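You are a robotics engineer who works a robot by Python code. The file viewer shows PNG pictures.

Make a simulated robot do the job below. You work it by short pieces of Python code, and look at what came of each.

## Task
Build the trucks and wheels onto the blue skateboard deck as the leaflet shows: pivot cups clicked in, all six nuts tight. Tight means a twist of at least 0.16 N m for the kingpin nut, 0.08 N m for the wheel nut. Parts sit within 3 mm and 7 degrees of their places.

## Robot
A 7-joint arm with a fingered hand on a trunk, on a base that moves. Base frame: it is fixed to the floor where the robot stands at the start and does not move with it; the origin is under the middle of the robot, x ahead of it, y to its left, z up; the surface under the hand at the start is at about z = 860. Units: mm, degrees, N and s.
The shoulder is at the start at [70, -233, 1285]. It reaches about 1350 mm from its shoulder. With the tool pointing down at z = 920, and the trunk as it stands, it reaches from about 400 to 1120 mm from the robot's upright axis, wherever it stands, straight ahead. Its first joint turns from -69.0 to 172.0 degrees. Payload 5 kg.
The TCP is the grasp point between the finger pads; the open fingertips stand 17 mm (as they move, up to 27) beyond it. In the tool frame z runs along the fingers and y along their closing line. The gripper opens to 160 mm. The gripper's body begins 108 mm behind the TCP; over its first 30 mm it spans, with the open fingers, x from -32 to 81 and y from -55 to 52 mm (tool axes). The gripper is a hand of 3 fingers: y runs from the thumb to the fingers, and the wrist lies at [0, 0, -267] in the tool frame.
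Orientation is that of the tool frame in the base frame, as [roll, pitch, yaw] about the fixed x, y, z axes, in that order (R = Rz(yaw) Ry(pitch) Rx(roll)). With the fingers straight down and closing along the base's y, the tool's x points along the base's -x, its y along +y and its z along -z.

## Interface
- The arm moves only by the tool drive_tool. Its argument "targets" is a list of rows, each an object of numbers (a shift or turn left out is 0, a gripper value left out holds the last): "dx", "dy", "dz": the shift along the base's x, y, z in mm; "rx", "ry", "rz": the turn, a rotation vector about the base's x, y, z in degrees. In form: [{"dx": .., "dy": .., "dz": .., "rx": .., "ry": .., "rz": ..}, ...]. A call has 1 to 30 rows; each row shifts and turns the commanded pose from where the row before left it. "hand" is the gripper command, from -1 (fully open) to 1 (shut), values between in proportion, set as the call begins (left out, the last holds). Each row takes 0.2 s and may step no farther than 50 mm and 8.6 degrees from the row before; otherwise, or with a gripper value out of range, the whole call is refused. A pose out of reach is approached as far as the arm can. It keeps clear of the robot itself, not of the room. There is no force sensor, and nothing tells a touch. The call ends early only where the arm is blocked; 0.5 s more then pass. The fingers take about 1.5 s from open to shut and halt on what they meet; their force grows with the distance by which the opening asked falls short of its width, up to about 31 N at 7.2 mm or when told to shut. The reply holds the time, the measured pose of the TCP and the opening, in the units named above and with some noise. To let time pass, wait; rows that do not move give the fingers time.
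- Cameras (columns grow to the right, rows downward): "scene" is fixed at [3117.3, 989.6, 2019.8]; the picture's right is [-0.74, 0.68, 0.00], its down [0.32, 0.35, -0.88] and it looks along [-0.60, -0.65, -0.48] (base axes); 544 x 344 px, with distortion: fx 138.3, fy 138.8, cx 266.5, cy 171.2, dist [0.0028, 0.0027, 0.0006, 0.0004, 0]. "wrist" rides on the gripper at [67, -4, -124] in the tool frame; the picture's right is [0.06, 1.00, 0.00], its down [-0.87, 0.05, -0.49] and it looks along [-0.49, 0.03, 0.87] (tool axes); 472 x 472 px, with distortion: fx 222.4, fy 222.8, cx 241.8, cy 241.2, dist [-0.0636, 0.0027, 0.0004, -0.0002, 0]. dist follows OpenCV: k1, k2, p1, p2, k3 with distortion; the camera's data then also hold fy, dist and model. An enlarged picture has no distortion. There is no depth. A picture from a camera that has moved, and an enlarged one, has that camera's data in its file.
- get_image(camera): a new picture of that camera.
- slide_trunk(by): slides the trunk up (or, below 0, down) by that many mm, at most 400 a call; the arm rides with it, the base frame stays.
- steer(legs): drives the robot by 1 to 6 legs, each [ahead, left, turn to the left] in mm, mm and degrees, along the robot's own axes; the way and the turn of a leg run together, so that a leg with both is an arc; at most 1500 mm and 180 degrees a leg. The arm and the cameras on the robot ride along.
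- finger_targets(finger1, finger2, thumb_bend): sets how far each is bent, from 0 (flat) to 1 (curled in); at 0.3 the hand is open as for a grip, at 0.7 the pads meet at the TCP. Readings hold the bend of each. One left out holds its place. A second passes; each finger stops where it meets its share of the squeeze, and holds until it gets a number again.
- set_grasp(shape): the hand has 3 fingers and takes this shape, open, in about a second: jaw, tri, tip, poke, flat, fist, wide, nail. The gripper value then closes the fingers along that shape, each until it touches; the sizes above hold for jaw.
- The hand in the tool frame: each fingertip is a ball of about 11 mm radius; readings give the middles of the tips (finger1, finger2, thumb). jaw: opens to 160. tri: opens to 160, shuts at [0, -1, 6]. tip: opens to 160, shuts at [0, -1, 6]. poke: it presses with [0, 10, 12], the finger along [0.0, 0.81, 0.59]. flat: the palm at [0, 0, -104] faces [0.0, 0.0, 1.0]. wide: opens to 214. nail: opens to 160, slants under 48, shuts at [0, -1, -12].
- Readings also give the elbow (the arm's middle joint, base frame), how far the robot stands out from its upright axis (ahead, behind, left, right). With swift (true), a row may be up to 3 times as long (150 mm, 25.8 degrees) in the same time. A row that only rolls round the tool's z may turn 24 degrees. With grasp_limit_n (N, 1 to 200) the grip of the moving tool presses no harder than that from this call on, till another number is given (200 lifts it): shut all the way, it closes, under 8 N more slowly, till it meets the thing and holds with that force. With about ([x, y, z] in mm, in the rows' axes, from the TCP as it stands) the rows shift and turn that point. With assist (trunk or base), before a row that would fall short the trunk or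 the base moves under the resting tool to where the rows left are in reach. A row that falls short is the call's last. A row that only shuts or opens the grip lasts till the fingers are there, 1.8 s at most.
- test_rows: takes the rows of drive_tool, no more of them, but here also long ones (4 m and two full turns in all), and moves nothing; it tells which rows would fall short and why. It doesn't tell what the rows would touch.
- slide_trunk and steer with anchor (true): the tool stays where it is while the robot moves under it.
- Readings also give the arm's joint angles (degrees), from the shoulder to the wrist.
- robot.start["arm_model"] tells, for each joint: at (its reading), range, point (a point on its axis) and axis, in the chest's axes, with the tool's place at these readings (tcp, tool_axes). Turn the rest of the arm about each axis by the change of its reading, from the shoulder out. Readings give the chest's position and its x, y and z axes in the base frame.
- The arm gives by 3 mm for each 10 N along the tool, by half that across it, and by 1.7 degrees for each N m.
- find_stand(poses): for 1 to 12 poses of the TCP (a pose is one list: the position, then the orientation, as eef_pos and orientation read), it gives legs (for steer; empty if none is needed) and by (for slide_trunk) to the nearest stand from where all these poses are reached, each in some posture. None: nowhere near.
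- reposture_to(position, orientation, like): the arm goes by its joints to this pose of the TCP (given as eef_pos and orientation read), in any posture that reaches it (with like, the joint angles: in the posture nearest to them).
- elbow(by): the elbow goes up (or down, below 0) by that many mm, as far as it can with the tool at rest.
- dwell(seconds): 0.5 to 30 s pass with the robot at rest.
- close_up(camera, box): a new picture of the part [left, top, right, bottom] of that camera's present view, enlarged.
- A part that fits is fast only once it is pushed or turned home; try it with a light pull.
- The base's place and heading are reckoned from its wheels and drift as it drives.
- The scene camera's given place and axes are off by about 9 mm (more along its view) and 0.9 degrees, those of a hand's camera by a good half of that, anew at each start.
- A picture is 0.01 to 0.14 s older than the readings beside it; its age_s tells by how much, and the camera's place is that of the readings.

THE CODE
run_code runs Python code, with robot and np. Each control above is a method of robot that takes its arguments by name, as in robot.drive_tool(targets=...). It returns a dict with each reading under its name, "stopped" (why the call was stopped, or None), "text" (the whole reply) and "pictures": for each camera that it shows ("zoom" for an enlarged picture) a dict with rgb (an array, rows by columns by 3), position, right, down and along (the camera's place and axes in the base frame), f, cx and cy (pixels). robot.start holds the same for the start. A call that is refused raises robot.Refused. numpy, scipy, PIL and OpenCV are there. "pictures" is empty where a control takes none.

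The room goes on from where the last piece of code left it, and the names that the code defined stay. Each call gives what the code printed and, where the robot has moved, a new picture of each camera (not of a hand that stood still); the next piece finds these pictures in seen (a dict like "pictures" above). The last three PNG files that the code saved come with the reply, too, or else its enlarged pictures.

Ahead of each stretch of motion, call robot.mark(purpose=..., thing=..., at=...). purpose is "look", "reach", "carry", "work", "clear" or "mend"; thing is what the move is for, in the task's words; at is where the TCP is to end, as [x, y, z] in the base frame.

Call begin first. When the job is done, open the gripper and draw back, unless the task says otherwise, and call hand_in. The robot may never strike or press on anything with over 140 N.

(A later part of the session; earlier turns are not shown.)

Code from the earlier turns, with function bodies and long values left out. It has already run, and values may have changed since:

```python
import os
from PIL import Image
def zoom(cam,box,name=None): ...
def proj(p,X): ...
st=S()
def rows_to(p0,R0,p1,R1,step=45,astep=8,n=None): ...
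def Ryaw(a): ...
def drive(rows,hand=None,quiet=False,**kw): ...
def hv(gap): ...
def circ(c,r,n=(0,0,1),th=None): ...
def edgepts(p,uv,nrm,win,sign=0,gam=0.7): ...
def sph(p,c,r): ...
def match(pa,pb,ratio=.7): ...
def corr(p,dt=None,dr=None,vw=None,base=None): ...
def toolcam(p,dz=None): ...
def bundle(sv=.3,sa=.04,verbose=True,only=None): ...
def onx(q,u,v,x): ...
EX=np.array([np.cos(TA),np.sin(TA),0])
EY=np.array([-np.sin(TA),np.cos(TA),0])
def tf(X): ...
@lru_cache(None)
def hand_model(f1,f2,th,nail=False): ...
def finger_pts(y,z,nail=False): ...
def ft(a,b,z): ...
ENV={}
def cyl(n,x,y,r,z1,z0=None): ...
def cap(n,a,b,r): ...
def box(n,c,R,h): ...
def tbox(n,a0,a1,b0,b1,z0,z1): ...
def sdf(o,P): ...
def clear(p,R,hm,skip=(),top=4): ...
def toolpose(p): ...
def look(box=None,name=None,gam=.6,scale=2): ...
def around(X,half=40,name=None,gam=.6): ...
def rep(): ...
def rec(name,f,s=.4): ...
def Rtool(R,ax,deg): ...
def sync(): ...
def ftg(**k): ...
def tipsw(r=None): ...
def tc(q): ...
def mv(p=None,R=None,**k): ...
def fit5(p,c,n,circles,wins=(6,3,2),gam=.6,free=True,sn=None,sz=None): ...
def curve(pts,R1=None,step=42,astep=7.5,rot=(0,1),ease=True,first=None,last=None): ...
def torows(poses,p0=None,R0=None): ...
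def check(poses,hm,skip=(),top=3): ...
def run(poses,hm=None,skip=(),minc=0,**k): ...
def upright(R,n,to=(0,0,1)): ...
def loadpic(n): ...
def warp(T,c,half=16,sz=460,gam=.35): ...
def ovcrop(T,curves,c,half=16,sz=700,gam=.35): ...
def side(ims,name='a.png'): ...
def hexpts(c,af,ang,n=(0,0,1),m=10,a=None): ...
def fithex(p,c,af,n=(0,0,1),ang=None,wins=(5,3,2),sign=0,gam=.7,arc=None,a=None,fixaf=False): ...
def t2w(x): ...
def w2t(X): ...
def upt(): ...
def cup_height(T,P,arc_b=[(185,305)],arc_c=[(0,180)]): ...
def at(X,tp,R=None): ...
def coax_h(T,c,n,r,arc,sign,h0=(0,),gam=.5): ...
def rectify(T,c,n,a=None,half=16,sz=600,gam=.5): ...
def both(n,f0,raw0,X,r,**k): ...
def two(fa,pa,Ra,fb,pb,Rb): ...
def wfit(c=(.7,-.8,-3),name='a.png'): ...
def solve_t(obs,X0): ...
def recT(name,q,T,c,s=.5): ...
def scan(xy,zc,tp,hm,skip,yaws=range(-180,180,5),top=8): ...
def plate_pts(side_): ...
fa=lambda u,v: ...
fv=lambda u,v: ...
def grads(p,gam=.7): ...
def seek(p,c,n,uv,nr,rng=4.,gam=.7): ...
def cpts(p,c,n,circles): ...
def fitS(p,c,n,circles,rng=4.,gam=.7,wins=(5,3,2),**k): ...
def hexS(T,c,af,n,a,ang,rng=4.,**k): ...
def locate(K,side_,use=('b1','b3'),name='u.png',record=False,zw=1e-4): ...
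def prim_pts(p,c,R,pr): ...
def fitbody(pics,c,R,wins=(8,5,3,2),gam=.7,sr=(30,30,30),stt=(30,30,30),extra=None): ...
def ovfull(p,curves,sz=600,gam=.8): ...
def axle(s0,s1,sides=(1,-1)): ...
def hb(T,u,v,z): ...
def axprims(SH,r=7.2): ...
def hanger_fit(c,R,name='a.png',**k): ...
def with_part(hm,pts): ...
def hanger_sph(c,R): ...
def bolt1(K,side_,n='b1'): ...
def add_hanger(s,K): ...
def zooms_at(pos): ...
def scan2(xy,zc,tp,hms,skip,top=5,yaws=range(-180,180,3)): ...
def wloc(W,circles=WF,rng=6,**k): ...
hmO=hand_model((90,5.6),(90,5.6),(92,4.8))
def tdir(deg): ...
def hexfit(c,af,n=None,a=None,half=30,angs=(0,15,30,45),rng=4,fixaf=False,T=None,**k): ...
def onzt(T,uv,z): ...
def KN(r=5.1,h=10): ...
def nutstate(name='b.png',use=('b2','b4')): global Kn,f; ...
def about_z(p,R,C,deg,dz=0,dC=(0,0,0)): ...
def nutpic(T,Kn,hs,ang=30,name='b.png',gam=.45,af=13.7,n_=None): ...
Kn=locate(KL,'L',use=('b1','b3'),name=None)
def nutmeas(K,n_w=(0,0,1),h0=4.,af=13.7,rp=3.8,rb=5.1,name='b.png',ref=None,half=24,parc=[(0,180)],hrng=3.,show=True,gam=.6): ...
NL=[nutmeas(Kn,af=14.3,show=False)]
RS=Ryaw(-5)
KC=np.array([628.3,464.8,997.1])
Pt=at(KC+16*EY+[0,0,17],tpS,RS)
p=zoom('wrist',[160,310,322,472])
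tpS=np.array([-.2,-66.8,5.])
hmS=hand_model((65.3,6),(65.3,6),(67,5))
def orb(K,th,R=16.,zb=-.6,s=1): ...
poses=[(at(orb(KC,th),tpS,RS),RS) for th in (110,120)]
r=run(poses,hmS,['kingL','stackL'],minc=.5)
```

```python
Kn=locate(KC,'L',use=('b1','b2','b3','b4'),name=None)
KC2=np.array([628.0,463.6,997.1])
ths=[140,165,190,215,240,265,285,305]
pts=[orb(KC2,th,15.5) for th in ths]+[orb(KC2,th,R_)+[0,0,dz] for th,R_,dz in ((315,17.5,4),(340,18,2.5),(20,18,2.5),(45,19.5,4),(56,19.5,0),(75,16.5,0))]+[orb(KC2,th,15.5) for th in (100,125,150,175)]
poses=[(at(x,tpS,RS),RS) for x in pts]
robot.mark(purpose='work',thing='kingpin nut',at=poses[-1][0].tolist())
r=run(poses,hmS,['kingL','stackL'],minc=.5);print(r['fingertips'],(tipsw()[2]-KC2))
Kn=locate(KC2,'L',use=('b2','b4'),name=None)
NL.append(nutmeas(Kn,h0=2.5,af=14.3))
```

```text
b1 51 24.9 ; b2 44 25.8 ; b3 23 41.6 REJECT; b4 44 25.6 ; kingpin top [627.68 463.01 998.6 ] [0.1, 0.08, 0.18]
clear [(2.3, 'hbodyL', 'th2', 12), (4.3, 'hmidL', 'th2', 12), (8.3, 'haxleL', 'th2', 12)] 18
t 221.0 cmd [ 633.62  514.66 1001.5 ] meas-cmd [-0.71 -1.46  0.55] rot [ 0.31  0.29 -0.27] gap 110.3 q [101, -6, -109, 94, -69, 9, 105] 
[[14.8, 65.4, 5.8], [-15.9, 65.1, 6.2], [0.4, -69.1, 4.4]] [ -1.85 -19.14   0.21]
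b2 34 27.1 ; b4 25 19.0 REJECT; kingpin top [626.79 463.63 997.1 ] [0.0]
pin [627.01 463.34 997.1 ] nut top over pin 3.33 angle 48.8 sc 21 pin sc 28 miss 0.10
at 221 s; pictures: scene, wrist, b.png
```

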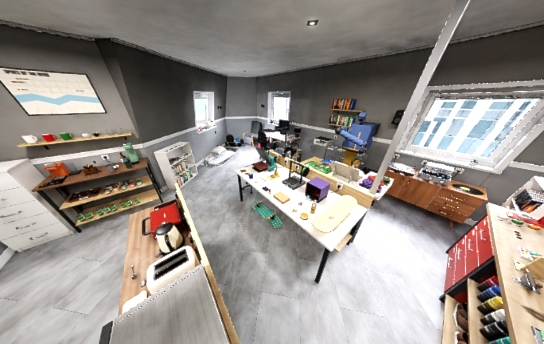

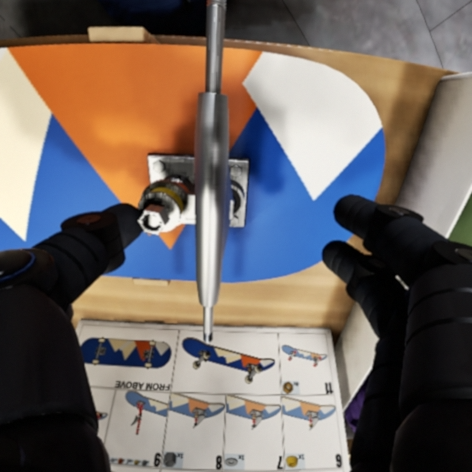

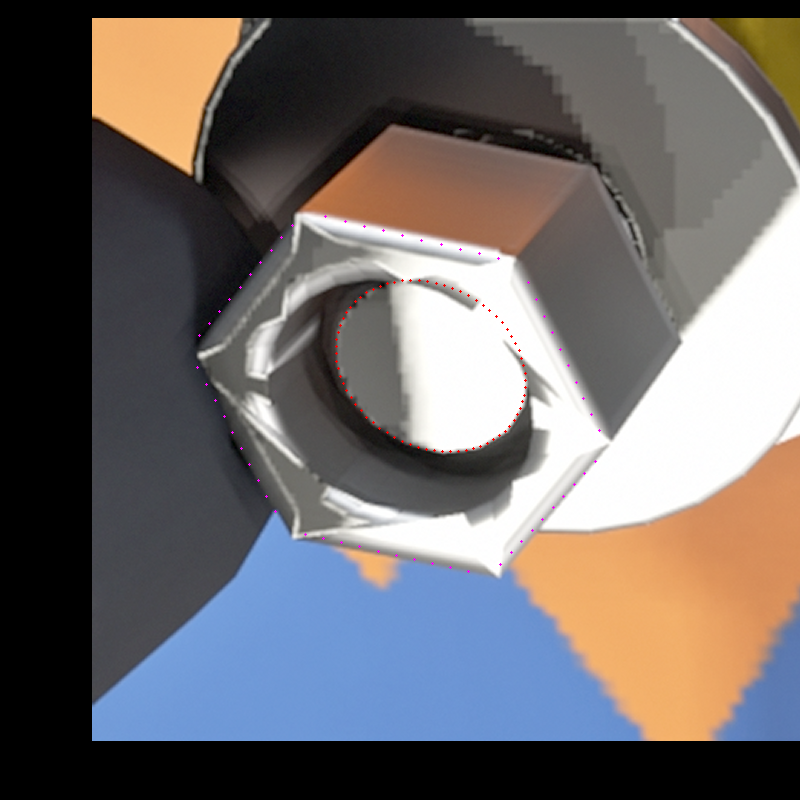

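```python
KC2=np.array([627.4,463.4,997.1]);ims=[]
for th,R_ in ((190,12.5),(205,12.5),(220,13)):
    r=run([(at(orb(KC2,th,R_),tpS,RS),RS)]);t=tipsw()[2]-KC2;print(r['fingertips'][2],t,'th',np.degrees(np.arctan2(t@EX,t@EY))%360,np.hypot(*t[:2]))
    NL.append(nutmeas(KC2,h0=3,af=14.3));ims.append(Image.open('b.png').resize((600,600)))
side(ims,'b.png')
```

```text
t 221.7 cmd [ 629.79  517.89 1001.5 ] meas-cmd [-0.97 -1.46  0.45] rot [ 0.26  0.29 -0.15] gap 110.0 q [101, -6, -109, 94, -69, 9, 105] 
[0.2, -69.0, 5.2] [ -5.   -15.65  -0.63] th 192.7287224835544 16.42655206488983
pin [627.15 463.64 997.1 ] nut top over pin 3.29 angle 27.9 sc 42 pin sc 27 miss 0.02
t 222.2 cmd [ 626.77  519.14 1001.5 ] meas-cmd [-0.57 -2.57 -0.1 ] rot [ 0.17  0.25 -0.22] gap 109.7 q [101, -6, -109, 94, -69, 9, 105] 
[0.3, -68.4, 4.8] [ -7.74 -14.9   -0.68] th 202.4376424267041 16.79203126091193
pin [627.76 464.37 997.1 ] nut top over pin 3.27 angle 12.3 sc 24 pin sc 29 miss 0.16
t 223.0 cmd [ 623.83  520.77 1001.5 ] meas-cmd [-1.27 -2.61 -0.12] rot [ 0.17  0.27 -0.48] gap 109.6 q [101, -6, -109, 94, -69, 9, 106] 
[0.3, -68.4, 4.8] [-11.69 -13.28  -0.69] th 216.3588861394641 17.692426853231872
pin [628.65 463.94 997.1 ] nut top over pin 3.08 angle 55.9 sc 27 pin sc 25 miss 0.32
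at 223 s; pictures: scene, wrist, b.png
```

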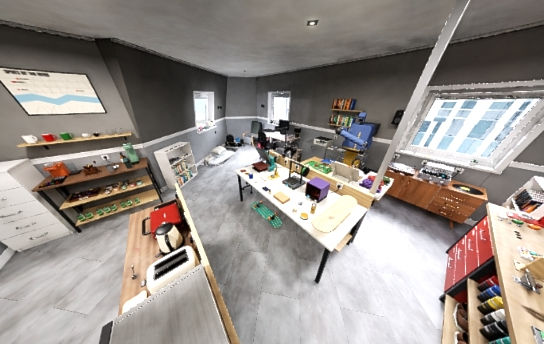

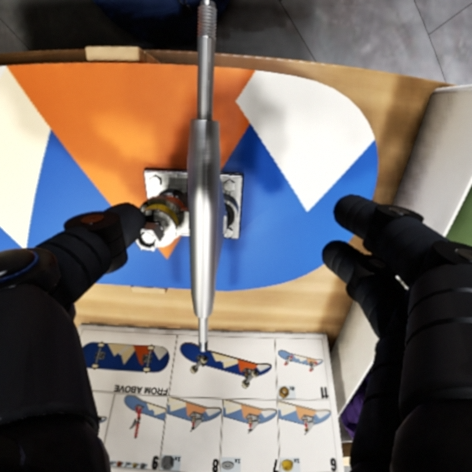

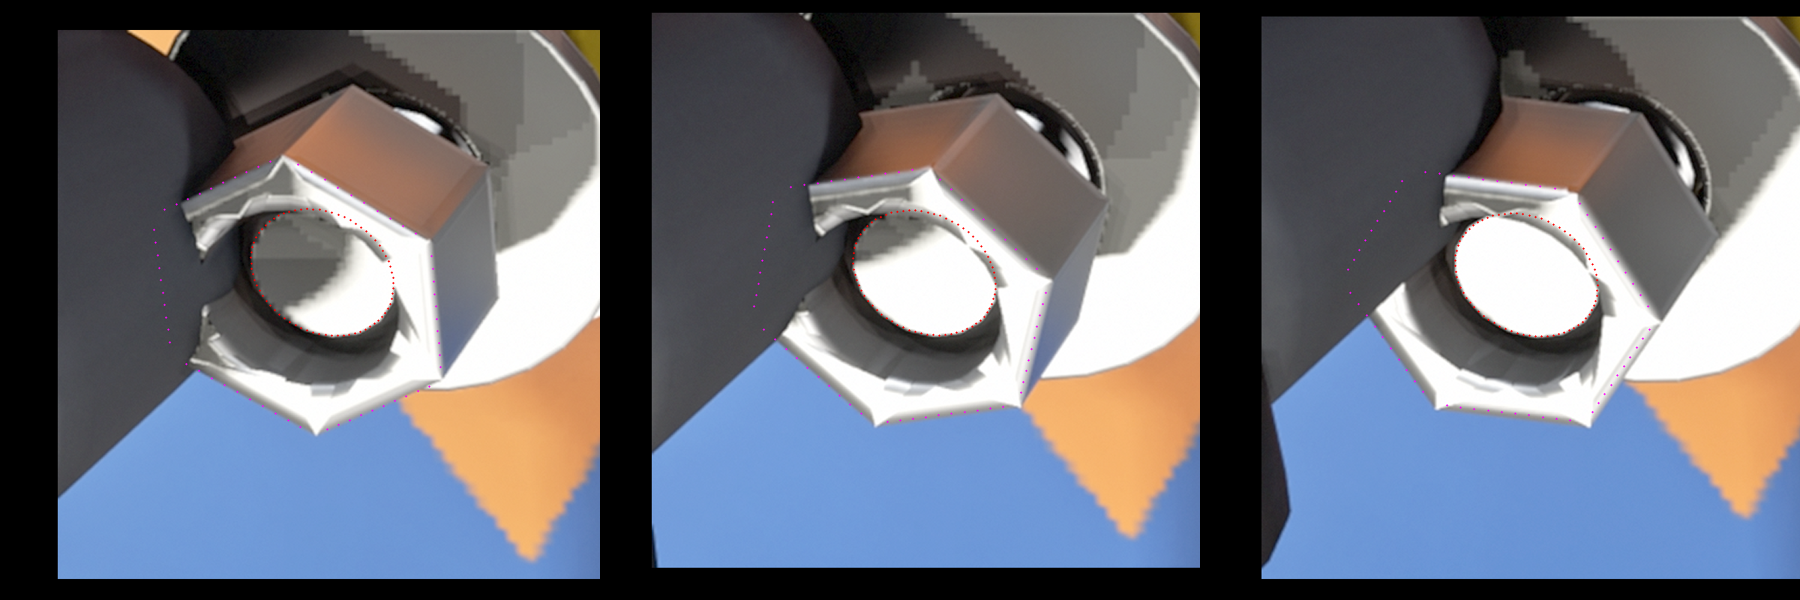

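```python
KC2=np.array([627.7,463.8,997.1])
ths=np.linspace(220,895,24)[1:]
pts=[orb(KC2,th,14,zb=min(7.6,-.6+(i+1)*4.)) for i,th in enumerate(ths)]
poses=[(at(x,tpS,RS),RS) for x in pts]
robot.mark(purpose='work',thing='kingpin nut',at=poses[-1][0].tolist())
r=run(poses,hmS,['kingL','stackL'],minc=.5);print(r['fingertips'],(tipsw()[2]-KC2))
NL.append(nutmeas(KC2,h0=2,af=14.3))
```

```text
clear [(2.0, 'hbodyL', 'th2', 4), (4.0, 'hmidL', 'th2', 4), (8.0, 'haxleL', 'th2', 4)] 23
t 228.1 cmd [ 633.32  516.36 1009.7 ] meas-cmd [ 0.05 -2.71  1.  ] rot [-0.12  0.18 -0.04] gap 111.1 q [101, -6, -109, 94, -70, 10, 104] 
[[14.8, 65.4, 5.8], [-15.9, 65.1, 6.2], [0.1, -73.0, 4.5]] [ -0.84 -22.87   9.27]
pin [623.52 463.77 997.1 ] nut top over pin 4.62 angle 28.2 sc 14 pin sc 8 miss 0.00
at 228 s; pictures: scene, wrist, b.png
```

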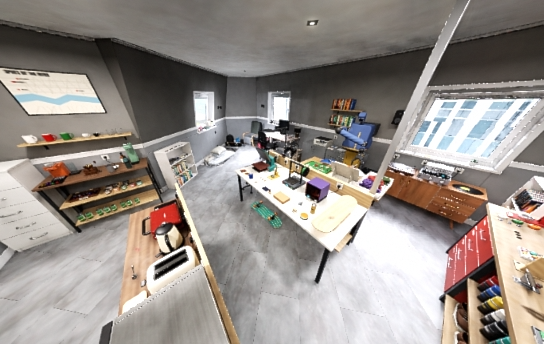

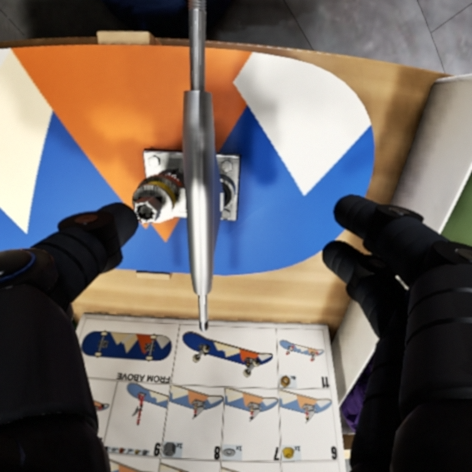

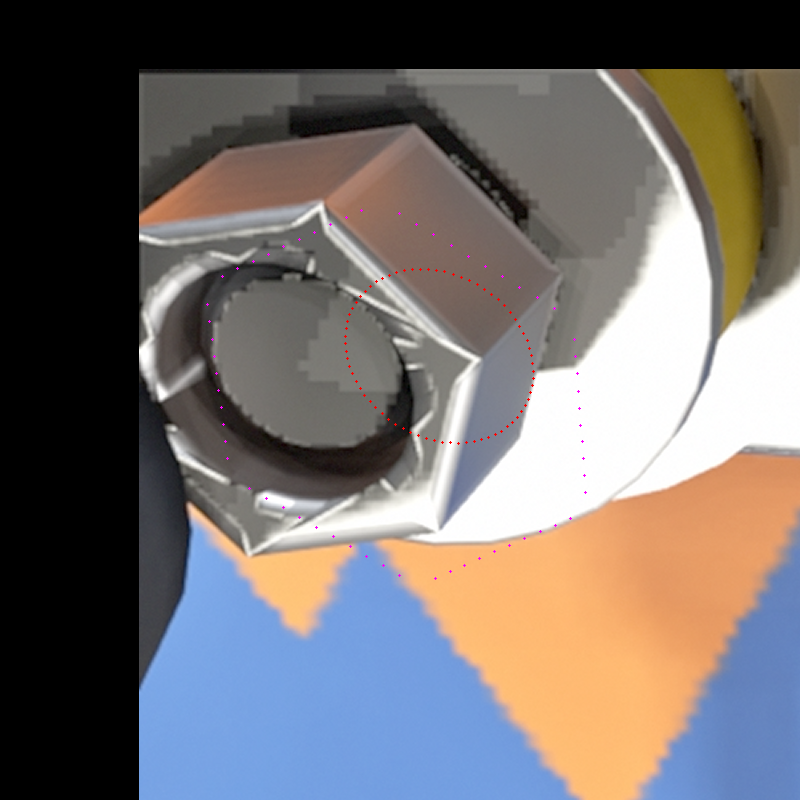

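```python
q=look();pp=plate_pts('L')
side([ovcrop(tc(q),[proj(tc(q),w2t(KC2+pp[n])) for n in pp if n[0]=='b'],w2t(KC2+[2,18,-53]),55,900,.8)],'a.png')
for dy in (-3,-6):
    Kn=locate(KC2+[-2,dy,0],'L',use=('b1','b2','b4'),name='u.png')
print(st.m-st.p,Kn+st.m-st.p)
NL.append(nutmeas(Kn,h0=2.5,af=14.3,half=30))
```

```text
b1 46 24.0 ; b2 44 25.1 ; b4 36 23.8 ; kingpin top [623.94 458.14 996.35] [0.03, 0.04, 0.02]
b1 44 24.0 ; b2 46 25.5 ; b4 39 24.1 ; kingpin top [623.92 458.14 996.38] [0.03, 0.05, 0.02]
[ 0.05 -2.71  1.  ] [623.98 455.42 997.38]
pin [623.92 457.98 996.38] nut top over pin 2.84 angle 10.9 sc 19 pin sc 25 miss 0.11
at 228 s; pictures: a.png, u.png, b.png
```

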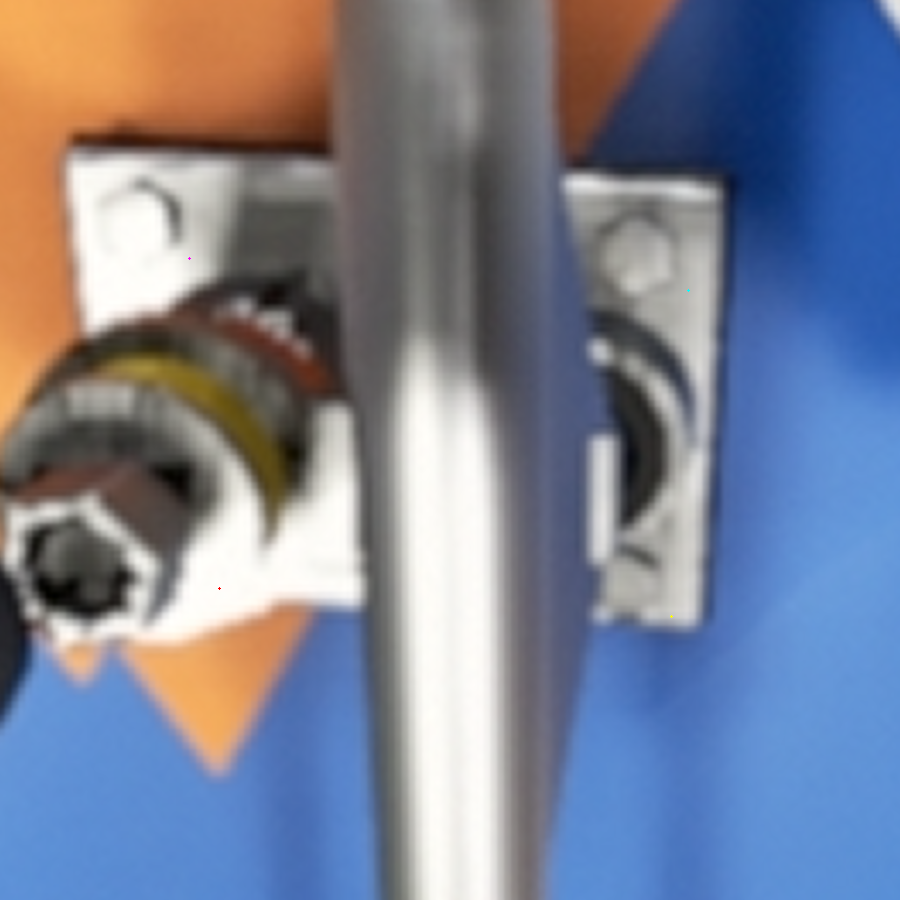

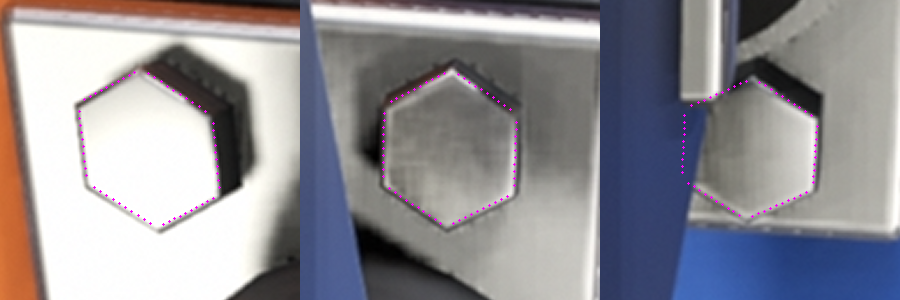

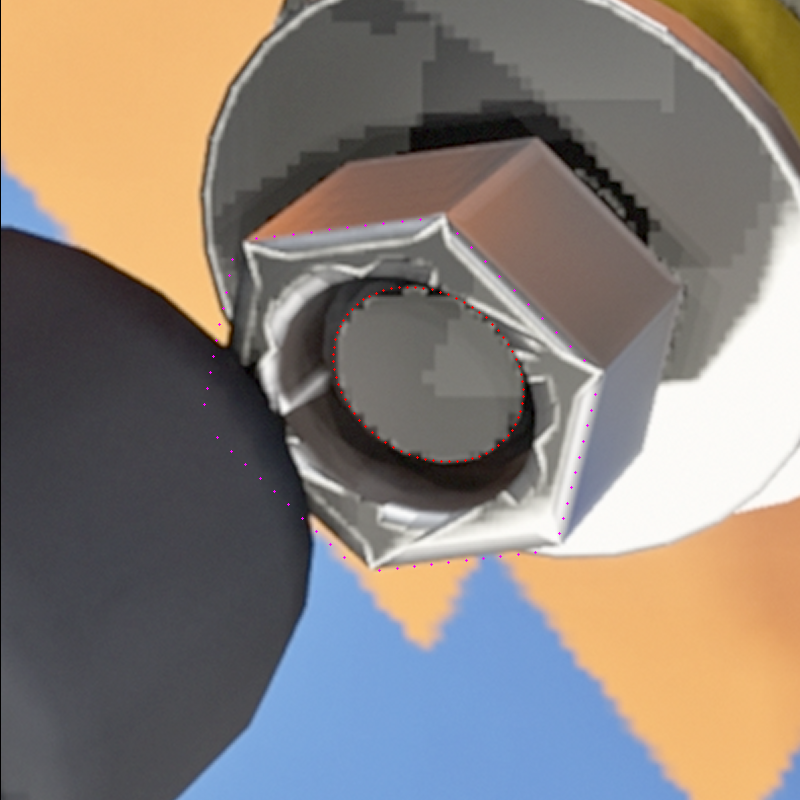

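```python
def set_truck(s,K):
    for n in ('king','piv','boss','plate','stack'):
        if n+s in ENV: print(n+s,ENV[n+s])
def shift_env(names,d):
    d=np.array(d,float)
    for n in names:
        o=list(ENV[n])
        if o[0]=='cyl': o[1]=o[1]+d[:2]
        elif o[0] in('cap','acyl'): o[1]=o[1]+d;o[2]=o[2]+d
        else: o[1]=o[1]+d
        ENV[n]=tuple(o)
LEFT=['plateL','kingL','pivL','bossL','stackL','hbodyL','hmidL','haxleL','hringL']
KL=np.array([624.2,456.6,997.1]);d=KL-np.r_[ENV['kingL'][1],997.1];print(d);shift_env(LEFT+['deck'],d)
tpP=np.array([-7.5,-.5,-12.5])   # nut axis at the height of the ball centres
hmPc=hand_model((4,-12.4),(13,-12.4),(14.5,-13.3),True);hmPo=hand_model((18,-12.4),(18,-12.4),(19,-13.3),True)
for yaw in list(range(40,75,5))+list(range(125,165,5)):
    R_=Ryaw(yaw);print(yaw,[[clear(at(KL+[0,0,zb],tpP,R_),R_,h_,['kingL','stackL'],1)[0][0] for h_ in (hmPc,hmPo)] for zb in (8,6.5,5,3)])
```

```text
[-4.4 -7.2  0. ]
40 [[-2.9, -4.0], [-4.3, -5.4], [-5.7, -6.8], [-7.6, -8.6]]
45 [[-2.4, -3.4], [-3.8, -4.8], [-5.1, -6.1], [-7.1, -7.9]]
50 [[-1.8, -2.6], [-3.3, -4.0], [-4.7, -5.3], [-6.7, -7.1]]
55 [[-1.2, -1.7], [-2.6, -2.9], [-4.0, -4.2], [-5.9, -5.9]]
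60 [[-0.1, -0.4], [-1.5, -1.7], [-2.8, -2.9], [-4.5, -4.5]]
65 [[1.5, 1.0], [0.3, -0.1], [-1.0, -1.2], [-2.5, -2.6]]
70 [[3.5, 2.7], [2.4, 1.7], [1.3, 0.8], [-0.1, -0.5]]
125 [[2.9, 3.1], [1.6, 1.8], [0.4, 0.4], [-1.1, -1.3]]
130 [[1.0, 1.3], [-0.3, -0.0], [-1.6, -1.3], [-3.3, -2.9]]
135 [[-0.4, -0.2], [-1.8, -1.5], [-3.2, -2.9], [-5.0, -4.7]]
140 [[-1.2, -1.1], [-2.7, -2.5], [-4.1, -3.9], [-6.1, -5.8]]
145 [[-1.5, -1.9], [-3.0, -3.3], [-4.5, -4.7], [-6.5, -6.5]]
150 [[-1.7, -2.5], [-3.2, -3.9], [-4.6, -5.3], [-6.5, -7.3]]
155 [[-2.2, -3.0], [-3.6, -4.5], [-5.0, -5.9], [-7.0, -7.7]]
160 [[-2.6, -3.4], [-4.0, -4.9], [-5.5, -6.3], [-7.4, -8.2]]
at 228 s; pictures: none, as the robot has not moved
```

```python
tpJ=np.array([-7.5,-.5,5.5])
hmJc=hand_model((4,4.5),(13,5.8),(14,4.5));hmJo=hand_model((19,6),(19,6),(20,5))
for yaw in list(range(30,70,5))+list(range(125,175,5)):
    R_=Ryaw(yaw);print(yaw,[[clear(at(KL+[0,0,zb],tpJ,R_),R_,h_,['kingL','stackL'],1)[0][0] for h_ in (hmJc,hmJo)] for zb in (6,4,2,0)])
q=look([120,90,300,330]);T=tc(q)
A_=Kn+32.9*EY+[0,0,-4.5];cs=[]
for w,r_ in ((0,10),(-30,10),(30,10),(-58,8),(58,8),(-100,4)):
    cs.append(proj(T,circ(w2t(A_+w*EX),r_,st.R.inv().apply(EX))))
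ovfull(T,cs,1000,.7).save('a.png');print(T['rgb'].shape)
```

```text
30 [[-1.2, -5.1], [-2.5, -6.3], [-3.8, -7.6], [-5.0, -8.7]]
35 [[-1.0, -4.7], [-2.1, -5.8], [-3.4, -7.1], [-4.6, -8.2]]
40 [[-0.6, -4.1], [-1.7, -5.2], [-3.0, -6.4], [-4.1, -7.5]]
45 [[-0.1, -3.5], [-1.3, -4.5], [-2.4, -5.6], [-3.5, -6.6]]
50 [[0.4, -2.7], [-0.7, -3.7], [-1.6, -4.7], [-2.7, -5.6]]
55 [[1.0, -1.8], [0.1, -2.7], [-0.9, -3.6], [-1.8, -4.4]]
60 [[1.6, -0.7], [0.8, -1.6], [-0.0, -2.3], [-0.8, -3.1]]
65 [[2.4, 0.5], [1.6, -0.4], [0.9, -1.1], [0.2, -1.7]]
125 [[9.8, 6.7], [8.7, 5.6], [7.5, 4.4], [6.3, 3.4]]
130 [[8.4, 5.0], [7.2, 3.9], [5.9, 2.7], [4.7, 1.5]]
135 [[7.0, 3.5], [5.8, 2.3], [4.4, 1.0], [3.2, -0.2]]
140 [[5.8, 2.2], [4.5, 0.8], [3.1, -0.4], [1.8, -1.7]]
145 [[4.7, 0.9], [3.3, -0.4], [1.9, -1.7], [0.5, -3.1]]
150 [[3.7, -0.2], [2.3, -1.6], [0.9, -2.9], [-0.6, -4.3]]
155 [[2.9, -1.2], [1.4, -2.6], [-0.0, -4.0], [-1.5, -5.3]]
160 [[2.1, -2.1], [0.6, -3.4], [-0.9, -4.9], [-2.3, -6.3]]
165 [[1.4, -2.8], [-0.1, -4.2], [-1.6, -5.6], [-3.0, -7.1]]
170 [[0.8, -3.4], [-0.6, -4.9], [-2.2, -6.2], [-3.7, -7.7]]
(472, 472, 3)
at 228 s; pictures: a.png
```

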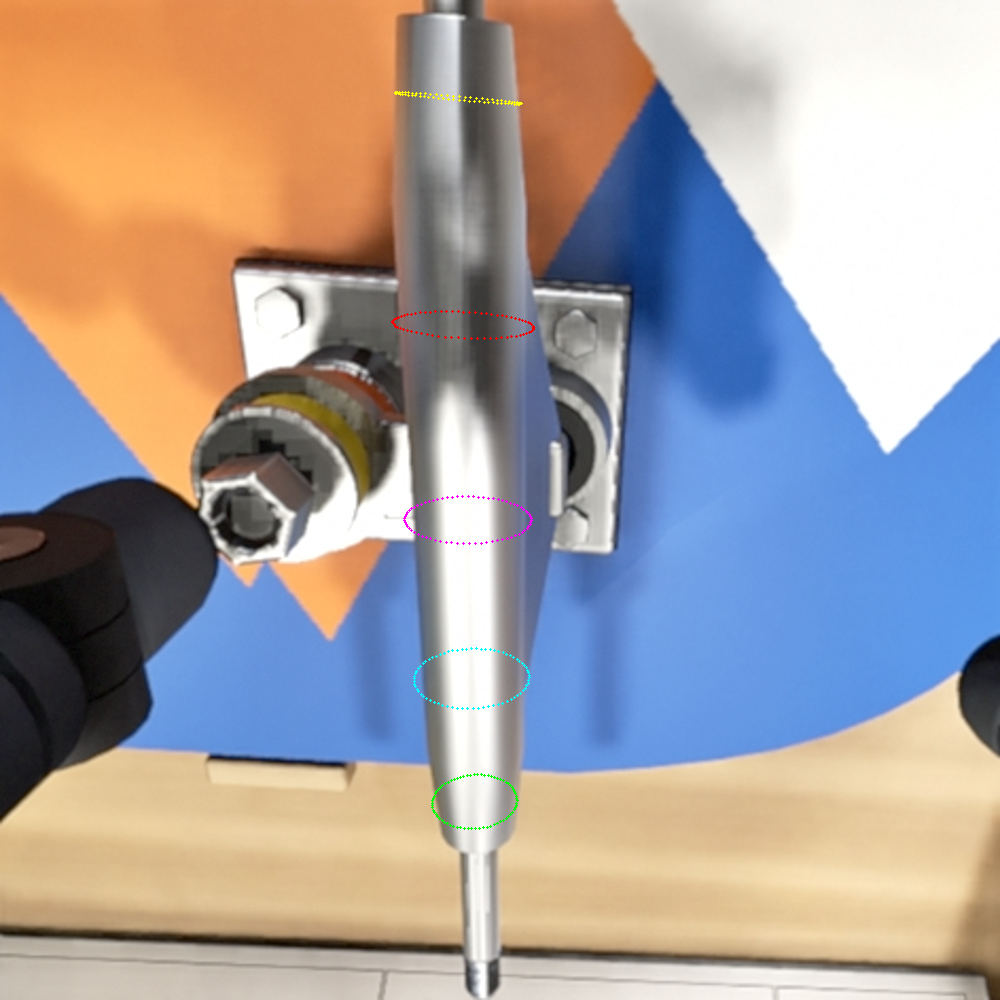

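```python
o=list(ENV['hbodyL']);o[3]=8.8;ENV['hbodyL']=tuple(o)
robot.mark(purpose='reach',thing='kingpin nut',at=at(KL+[0,0,5],tpJ,Ryaw(125)).tolist())
r=run([(st.p+[0,-6,3],RS),(st.p+[0,-10,20],RS)])
r=robot.set_grasp(shape='jaw');st.last=r
RP=Ryaw(125);Pt=at(KL+[0,0,21],tpJ,RP)
poses=curve([(st.p+Pt)/2+[0,0,8],Pt],RP,step=20,astep=8.5)
c=[check(poses,h_,[],1)[0] for h_ in (hmO,hmS,hmJo)];print(c)
assert min(x[0] for x in c)>2
r=run(poses,hand=hv(15));print(r['fingertips'])
Kn=locate(KL,'L',use=('b1','b3'),name=None)
NL.append(nutmeas(Kn,h0=2.3,af=14.3))
```

```text
t 229.1 cmd [ 633.32  506.36 1029.7 ] meas-cmd [-0.91 -0.79  0.24] rot [ 0.38  0.38 -0.34] gap 109.1 q [103, -4, -108, 96, -69, 11, 105] 
[(15.6, 'haxleL', 'th2', 14), (7.1, 'hmidL', 'th2', 15), (12.8, 'hbodyL', 'th2', 0)]
t 233.8 cmd [ 628.09  450.17 1023.6 ] meas-cmd [-1.84 -0.46  0.85] rot [-0.14  0.39 -0.29] gap 13.7 q [116, -5, -124, 104, -49, 17, -18] 
[[15.4, 18.7, 6.0], [-14.5, 18.7, 6.1], [-0.5, -18.7, 5.4]]
b1 14 27.7 REJECT; b3 51 25.6 ; kingpin top [625.26 457.92 997.1 ] [0.0]
pin [624.79 457.79 997.1 ] nut top over pin 2.35 angle 12.1 sc 40 pin sc 28 miss 0.31
at 234 s; pictures: scene, wrist, b.png
```

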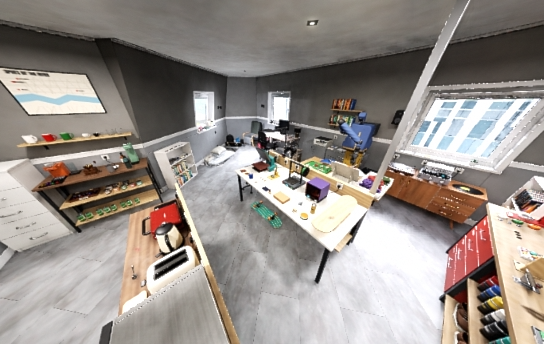

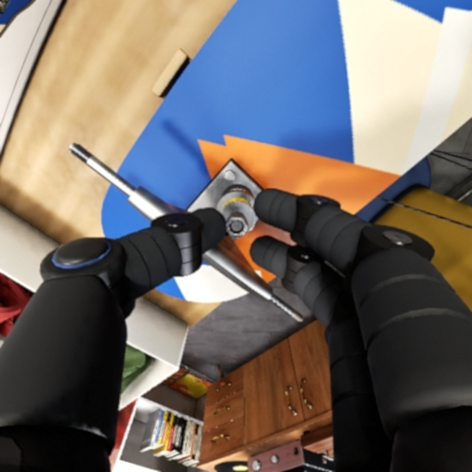

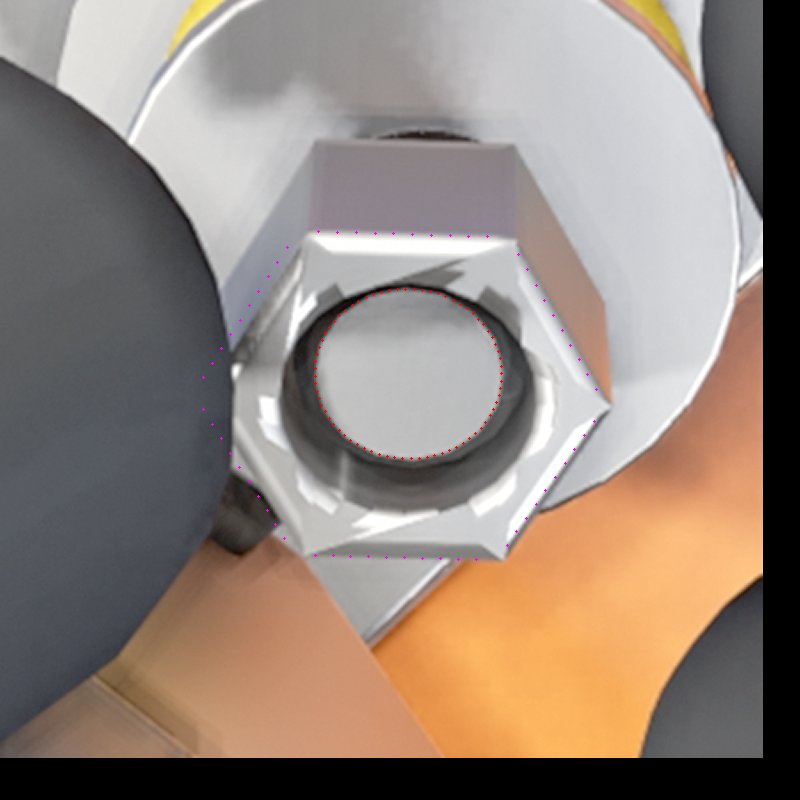

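```python
KL=np.array([624.6,457.7,997.1])
def kpose(K,yaw,zb,tp=None): R_=Ryaw(yaw);return (at(K+[0,0,zb],tpJ if tp is None else tp,R_),R_)
r=run([kpose(KL,126,z) for z in (12,4.5)],hmJo,['kingL','stackL'])
robot.mark(purpose='work',thing='kingpin nut',at=kpose(KL,48,4.5)[0].tolist())
r=drive([dict(dz=0)],hand=1,grasp_limit_n=10,quiet=True);print(r['clock'],r['fingertips'])
q=around(KL,35);T=tc(q);ims=[ovcrop(T,[proj(T,circ(w2t(KL),3.8,upt()))],w2t(KL+[0,0,2]),22,600,.5)]
poses=[kpose(KL,y_,4.5) for y_ in np.linspace(126,48,5)[1:]]
rows=[];p0,R0=st.p,st.R
for p_,R_ in poses: rows+=rows_to(p0,R0,p_,R_,n=1);p0,R0=p_,R_
print(check(poses,hmJc,['kingL','stackL'],1))
try: r=drive(rows,quiet=True)
except robot.Refused as e: print('refused',e);r=drive(rows,quiet=True,swift=True)
look();print(r['clock'],r['fingertips'],st.m-st.p,(st.mR*st.R.inv()).as_rotvec(degrees=True))
q=around(KL,35);T=tc(q);ims+=[ovcrop(T,[proj(T,circ(w2t(KL),3.8,upt()))],w2t(KL+[0,0,2]),22,600,.5)];side(ims,'a.png')
NL.append(nutmeas(KL,h0=2.,af=14.3))
```

```text
clear [(5.7, 'hbodyL', 'th2', 1), (6.5, 'hmidL', 'th2', 1), (10.5, 'haxleL', 'th2', 1)] 2
t 234.7 cmd [ 628.6   451.34 1007.1 ] meas-cmd [-0.31  0.72 -0.4 ] rot [-0.43 -0.02 -0.26] gap 13.7 q [115, -6, -125, 103, -49, 16, -18] 
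235.6 [[15.4, 9.0, 5.7], [-15.1, 14.0, 6.9], [-0.3, -15.9, 5.1]]
[(-0.4, 'hbodyL', 'f22', 3)]
refused row 1 steps farther than a row can; nothing moved
236.8 [[14.7, 3.9, 3.4], [-15.1, 14.0, 6.9], [0.1, -13.5, 4.6]] [ 0.5  -3.03  0.78] [ 0.27  0.23 -0.49]
pin [622.61 454.38 997.1 ] nut top over pin 3.57 angle 30.8 sc 13 pin sc 1 miss 0.07
at 237 s; pictures: scene, wrist, a.png, b.png
```

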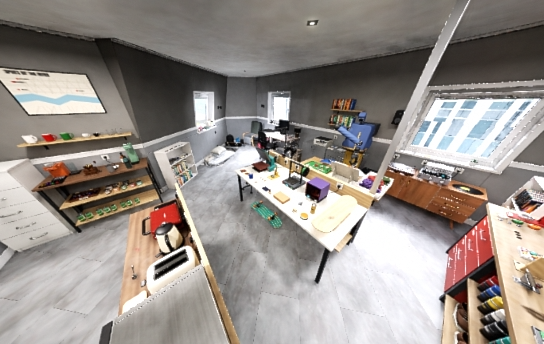

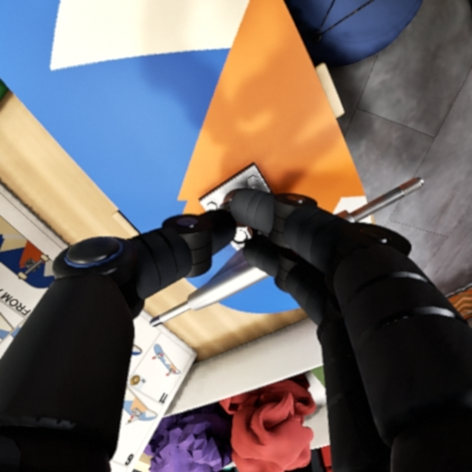

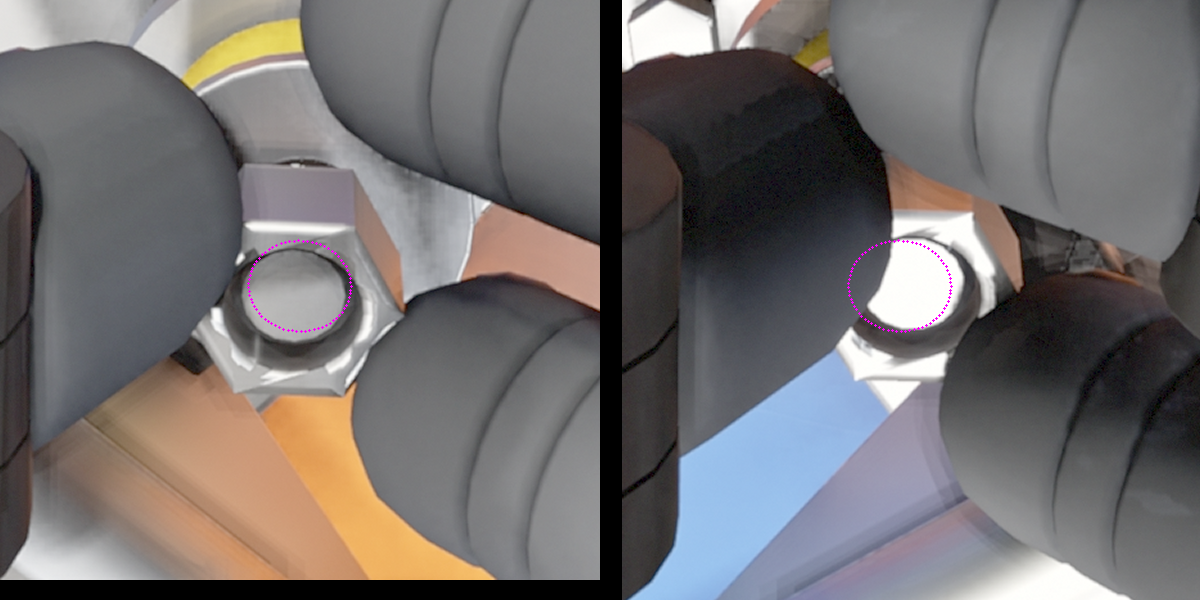

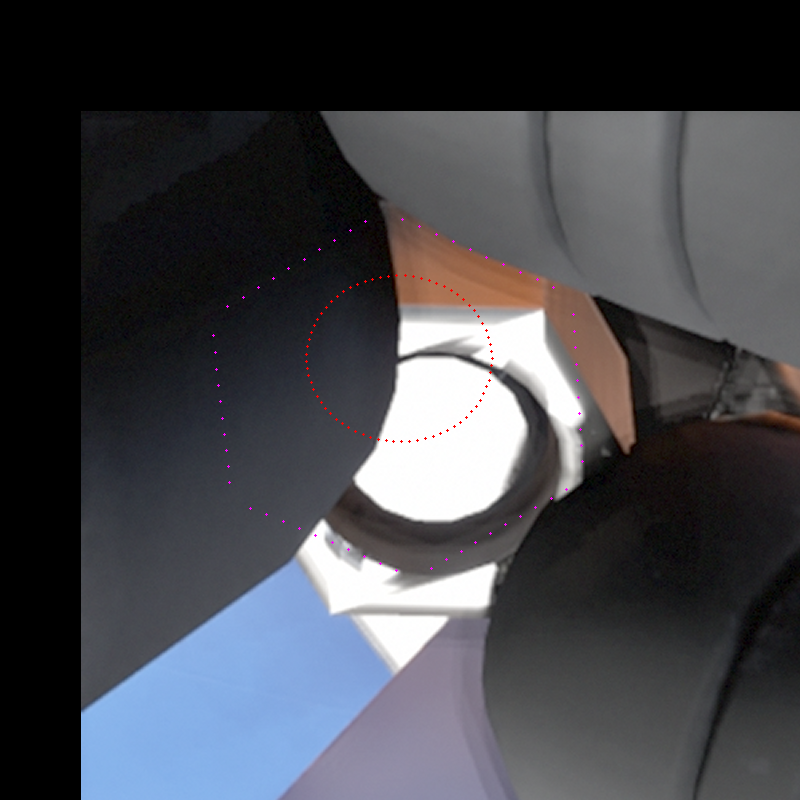

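```python
def rows1(poses):
    rows=[];p0,R0=st.p,st.R
    for p_,R_ in poses: rows+=rows_to(p0,R0,p_,R_,149,25.5);p0,R0=p_,R_
    return rows
def kback(K,y0,y1,zb,up=3.,gap=17,tp=None):
    n=int(np.ceil(abs(y1-y0)/24));ys=np.linspace(y0,y1,n+1)[1:]
    poses=[kpose(K,y_,zb+(up if i<n-1 else up*.3),tp) for i,y_ in enumerate(ys)]
    r=drive([dict(dz=0)]+rows1(poses),hand=hv(gap),swift=True,quiet=True);look();return r
def kturn(K,y0,y1,zb,F=10,tp=None,step=24):
    n=int(np.ceil(abs(y1-y0)/step));ys=np.linspace(y0,y1,n+1)[1:]
    r=drive([dict(dz=0)]+rows1([kpose(K,y_,zb,tp) for y_ in ys]),hand=1,grasp_limit_n=F,swift=True,quiet=True);look()
    print('t',r['clock'],r['fingertips'],np.round(st.m-st.p,1),np.round((st.mR*st.R.inv()).as_rotvec(degrees=True),2),r['stopped'] or '');return r
def snap(K,half=14,sz=450,gam=.55):
    q=around(K,26);T=tc(q);return ovcrop(T,[proj(T,w2t(K))],w2t(K),half,sz,gam),T
def yawnow(): return np.degrees(np.arctan2(*st.R.apply([0,1,0])[1::-1]))-90
ims=[];TS=[];y0=48
for k in range(3):
    r=kback(KL,y0,162,4.3);im,T=snap(KL);ims.append(im);TS.append((T,w2t(KL),upt()))
    r=kturn(KL,162,52,4.3);y0=52
r=kback(KL,y0,162,4.);im,T=snap(KL);ims.append(im);TS.append((T,w2t(KL),upt()))
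side(ims,'a.png')
```

```text
t 241.6 [[14.7, 3.6, 3.8], [-13.8, 13.3, 6.8], [-0.2, -11.7, 4.9]] [-0.3 -0.6  1.1] [ 0.   -0.17 -0.68] 
t 246.2 [[15.4, 7.9, 5.2], [-14.4, 14.0, 5.9], [0.3, -12.9, 3.4]] [-0.1 -1.   1.2] [ 0.3   0.26 -0.75] 
t 250.8 [[14.6, 7.2, 3.7], [-14.7, 12.9, 6.8], [0.3, -10.8, 3.0]] [-0.2 -0.9  1.6] [ 0.01  0.17 -0.5 ]
at 253 s; pictures: scene, wrist, a.png
```

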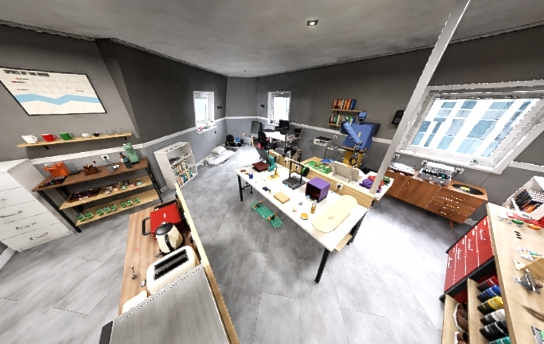

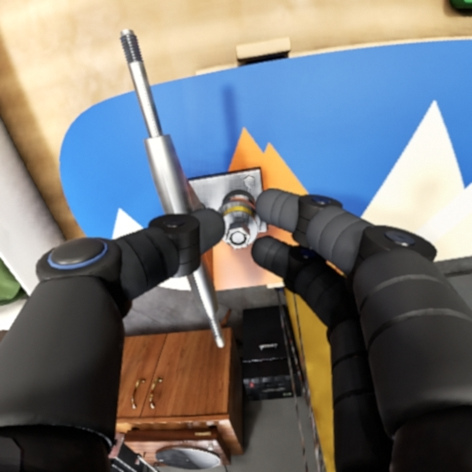

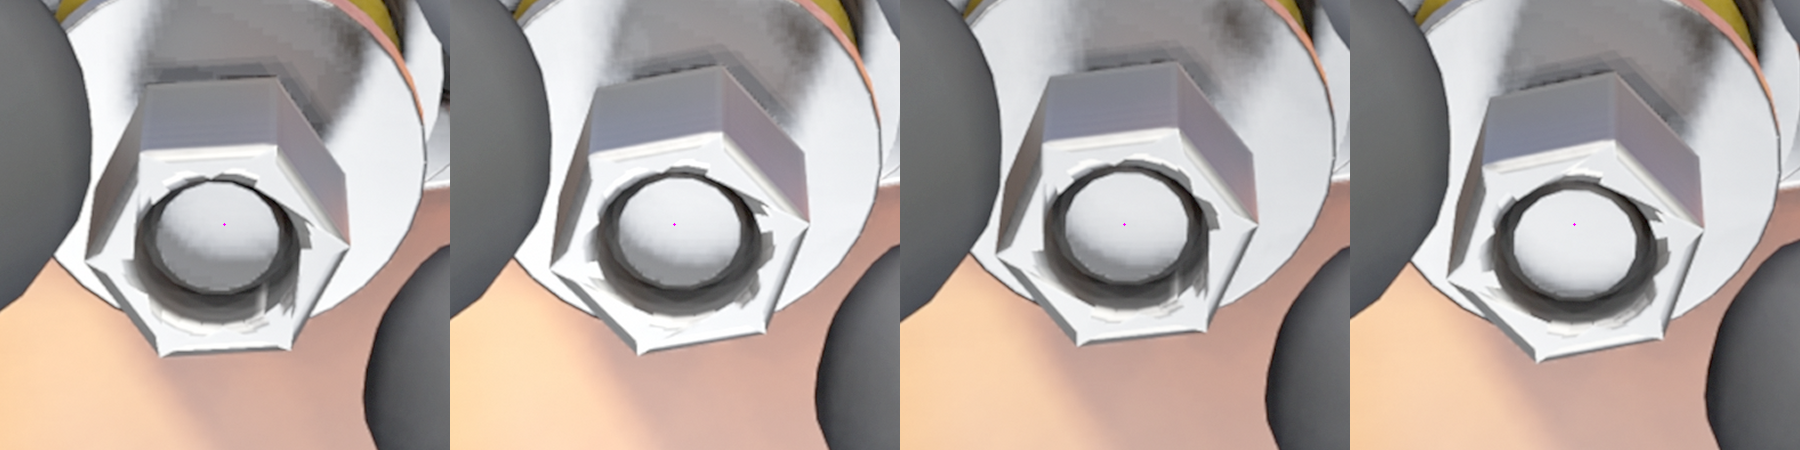

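```python
def hmeas(T,Kt,n_,h0,af=14.3,rp=3.8,a=None,parc=None):
    a=np.array([1.,0,0]) if a is None else a;best=None
    for an in range(0,60,10):
        try: g=hexS(T,Kt+n_*h0,af,n_,a.copy(),an,rng=3.,wins=(6,3,2),fixaf=True)
        except Exception: g=None
        if g is not None and (best is None or g['sc']>best['sc']): best=g
    g=best;o=np.array(T['position']);d=g['c']-o;d/=np.linalg.norm(d);bs=None
    for h in np.arange(h0-2,h0+2.01,.5):
        try: p=fit5(T,g['c']-n_*h,n_,[(rp,0,parc,-1)],wins=(4,2),free=False,sz=.01)
        except Exception: continue
        uv,nr=cpts(T,p['c'],n_,[(rp,0,parc,0)]);E,ok=edgepts(T,uv,nr,2.,0,.6);s_=np.sum(ok&(np.linalg.norm(E-uv,axis=1)<.8))
        A=np.c_[d,-n_];sol=np.linalg.lstsq(A,p['c']-o,rcond=None)[0];miss=np.linalg.norm(A@sol-(p['c']-o));s_-=miss*25
        if bs is None or s_>bs[0]: bs=(s_,p,sol[1],miss)
    return round(bs[2],2),round(g['ang'],1),g['sc'],round(bs[0])
for (T,Kt,n_),h0 in zip(TS,(2.3,2,1.6,1.2)): print(hmeas(T,Kt,n_,h0))
ims=[]
for k,zb in enumerate((3.7,3.4,3.1,2.8)):
    r=kturn(KL,161,53,zb)
    r=kback(KL,53,161,zb-.3);im,T=snap(KL);ims.append(im);TS.append((T,w2t(KL),upt()));print(hmeas(*TS[-1],.8-.4*k))
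side(ims,'a.png')
```

```text
(np.float64(2.03), np.float64(7.6), np.int64(30), 60)
(np.float64(1.69), np.float64(15.1), np.int64(42), 71)
(np.float64(1.33), np.float64(11.4), np.int64(38), 65)
(np.float64(1.26), np.float64(16.6), np.int64(29), 64)
t 255.4 [[15.1, 7.2, 4.8], [-14.5, 15.0, 5.5], [-0.4, -12.6, 4.6]] [ 1.6 -2.6  0.7] [ 0.22  0.21 -0.5 ] 
(np.float64(0.74), np.float64(36.5), np.int64(37), 72)
t 260.1 [[14.7, 6.4, 5.1], [-15.1, 13.1, 4.1], [0.1, -12.1, 3.4]] [ 1.3 -0.6  2.2] [ 0.27  0.08 -0.69] 
(np.float64(0.64), np.float64(20.1), np.int64(41), 71)
t 264.6 [[14.4, 7.7, 4.7], [-15.4, 12.7, 6.0], [-0.4, -12.0, 4.1]] [ 1.1 -0.1  2.6] [-0.02  0.37 -0.66] 
(np.float64(0.31), np.float64(16.1), np.int64(44), 66)
t 269.1 [[15.5, 4.7, 4.0], [-15.6, 13.8, 6.0], [-0.4, -11.9, 3.9]] [ 0.3 -2.1  2.3] [ 0.3   0.29 -0.47] 
(np.float64(0.06), np.float64(12.4), np.int64(36), 64)
at 272 s; pictures: scene, wrist, a.png
```

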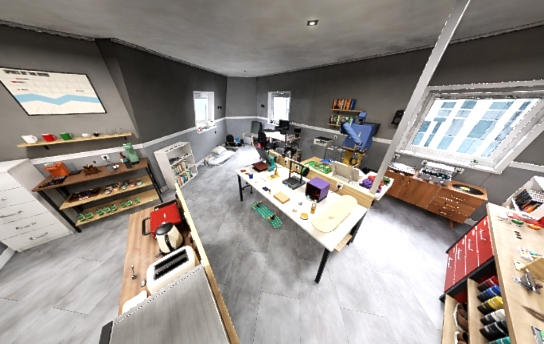

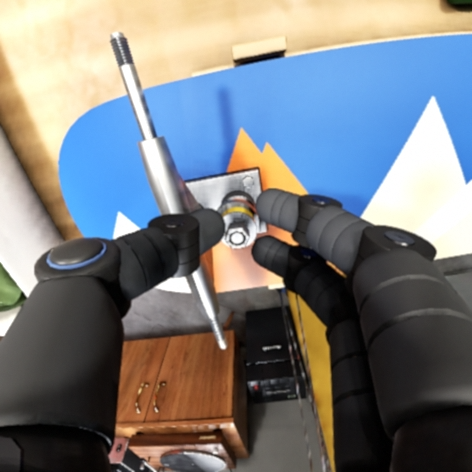

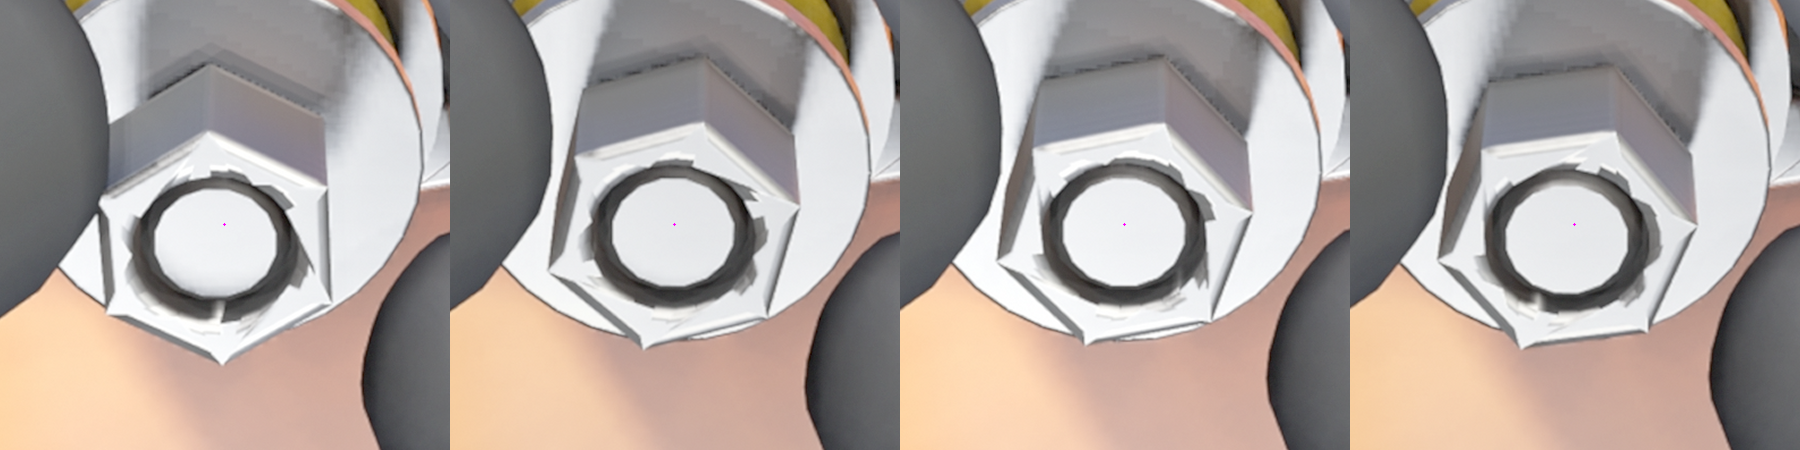

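```python
KL=np.array([624.2,457.6,997.1]);ims=[];y0=161;last=hmeas(*TS[-1],0)
for k,zb in enumerate((2.4,2.1,1.8,1.5)):
    r=kturn(KL,y0,56,zb);y0=158
    r=kback(KL,56,y0,zb-.3);im,T=snap(KL);ims.append(im);TS.append((T,w2t(KL),upt()));m=hmeas(*TS[-1],-.3-.33*k);print(m)
    if abs(m[0]-last[0])<.1 and k>0 and abs(m[1]-last[1])<1: break
    last=m
side(ims,'a.png')
```

```text
t 273.8 [[14.8, 4.0, 4.5], [-14.6, 13.8, 7.0], [0.2, -13.1, 5.3]] [ 0.3 -1.3  1.1] [ 0.15 -0.   -0.39] 
(np.float64(-0.17), np.float64(22.5), np.int64(48), 66)
t 278.4 [[14.9, 4.6, 3.6], [-15.2, 13.9, 6.6], [-0.6, -12.1, 4.2]] [ 1.4 -1.3  0.6] [ 0.05  0.16 -0.49] 
(np.float64(-0.25), np.float64(16.6), np.int64(27), 71)
t 283.1 [[15.3, 4.2, 4.3], [-15.0, 13.1, 6.9], [-0.1, -13.7, 3.4]] [1.  0.3 0.3] [-0.06  0.02 -0.45] 
(np.float64(-0.6), np.float64(18.4), np.int64(38), 65)
t 287.6 [[14.9, 4.7, 3.8], [-15.1, 13.5, 7.4], [-0.5, -13.1, 3.9]] [-1.1 -0.2  1.9] [ 0.16  0.08 -0.57] 
(np.float64(-0.78), np.float64(19.1), np.int64(39), 65)
at 290 s; pictures: scene, wrist, a.png
```

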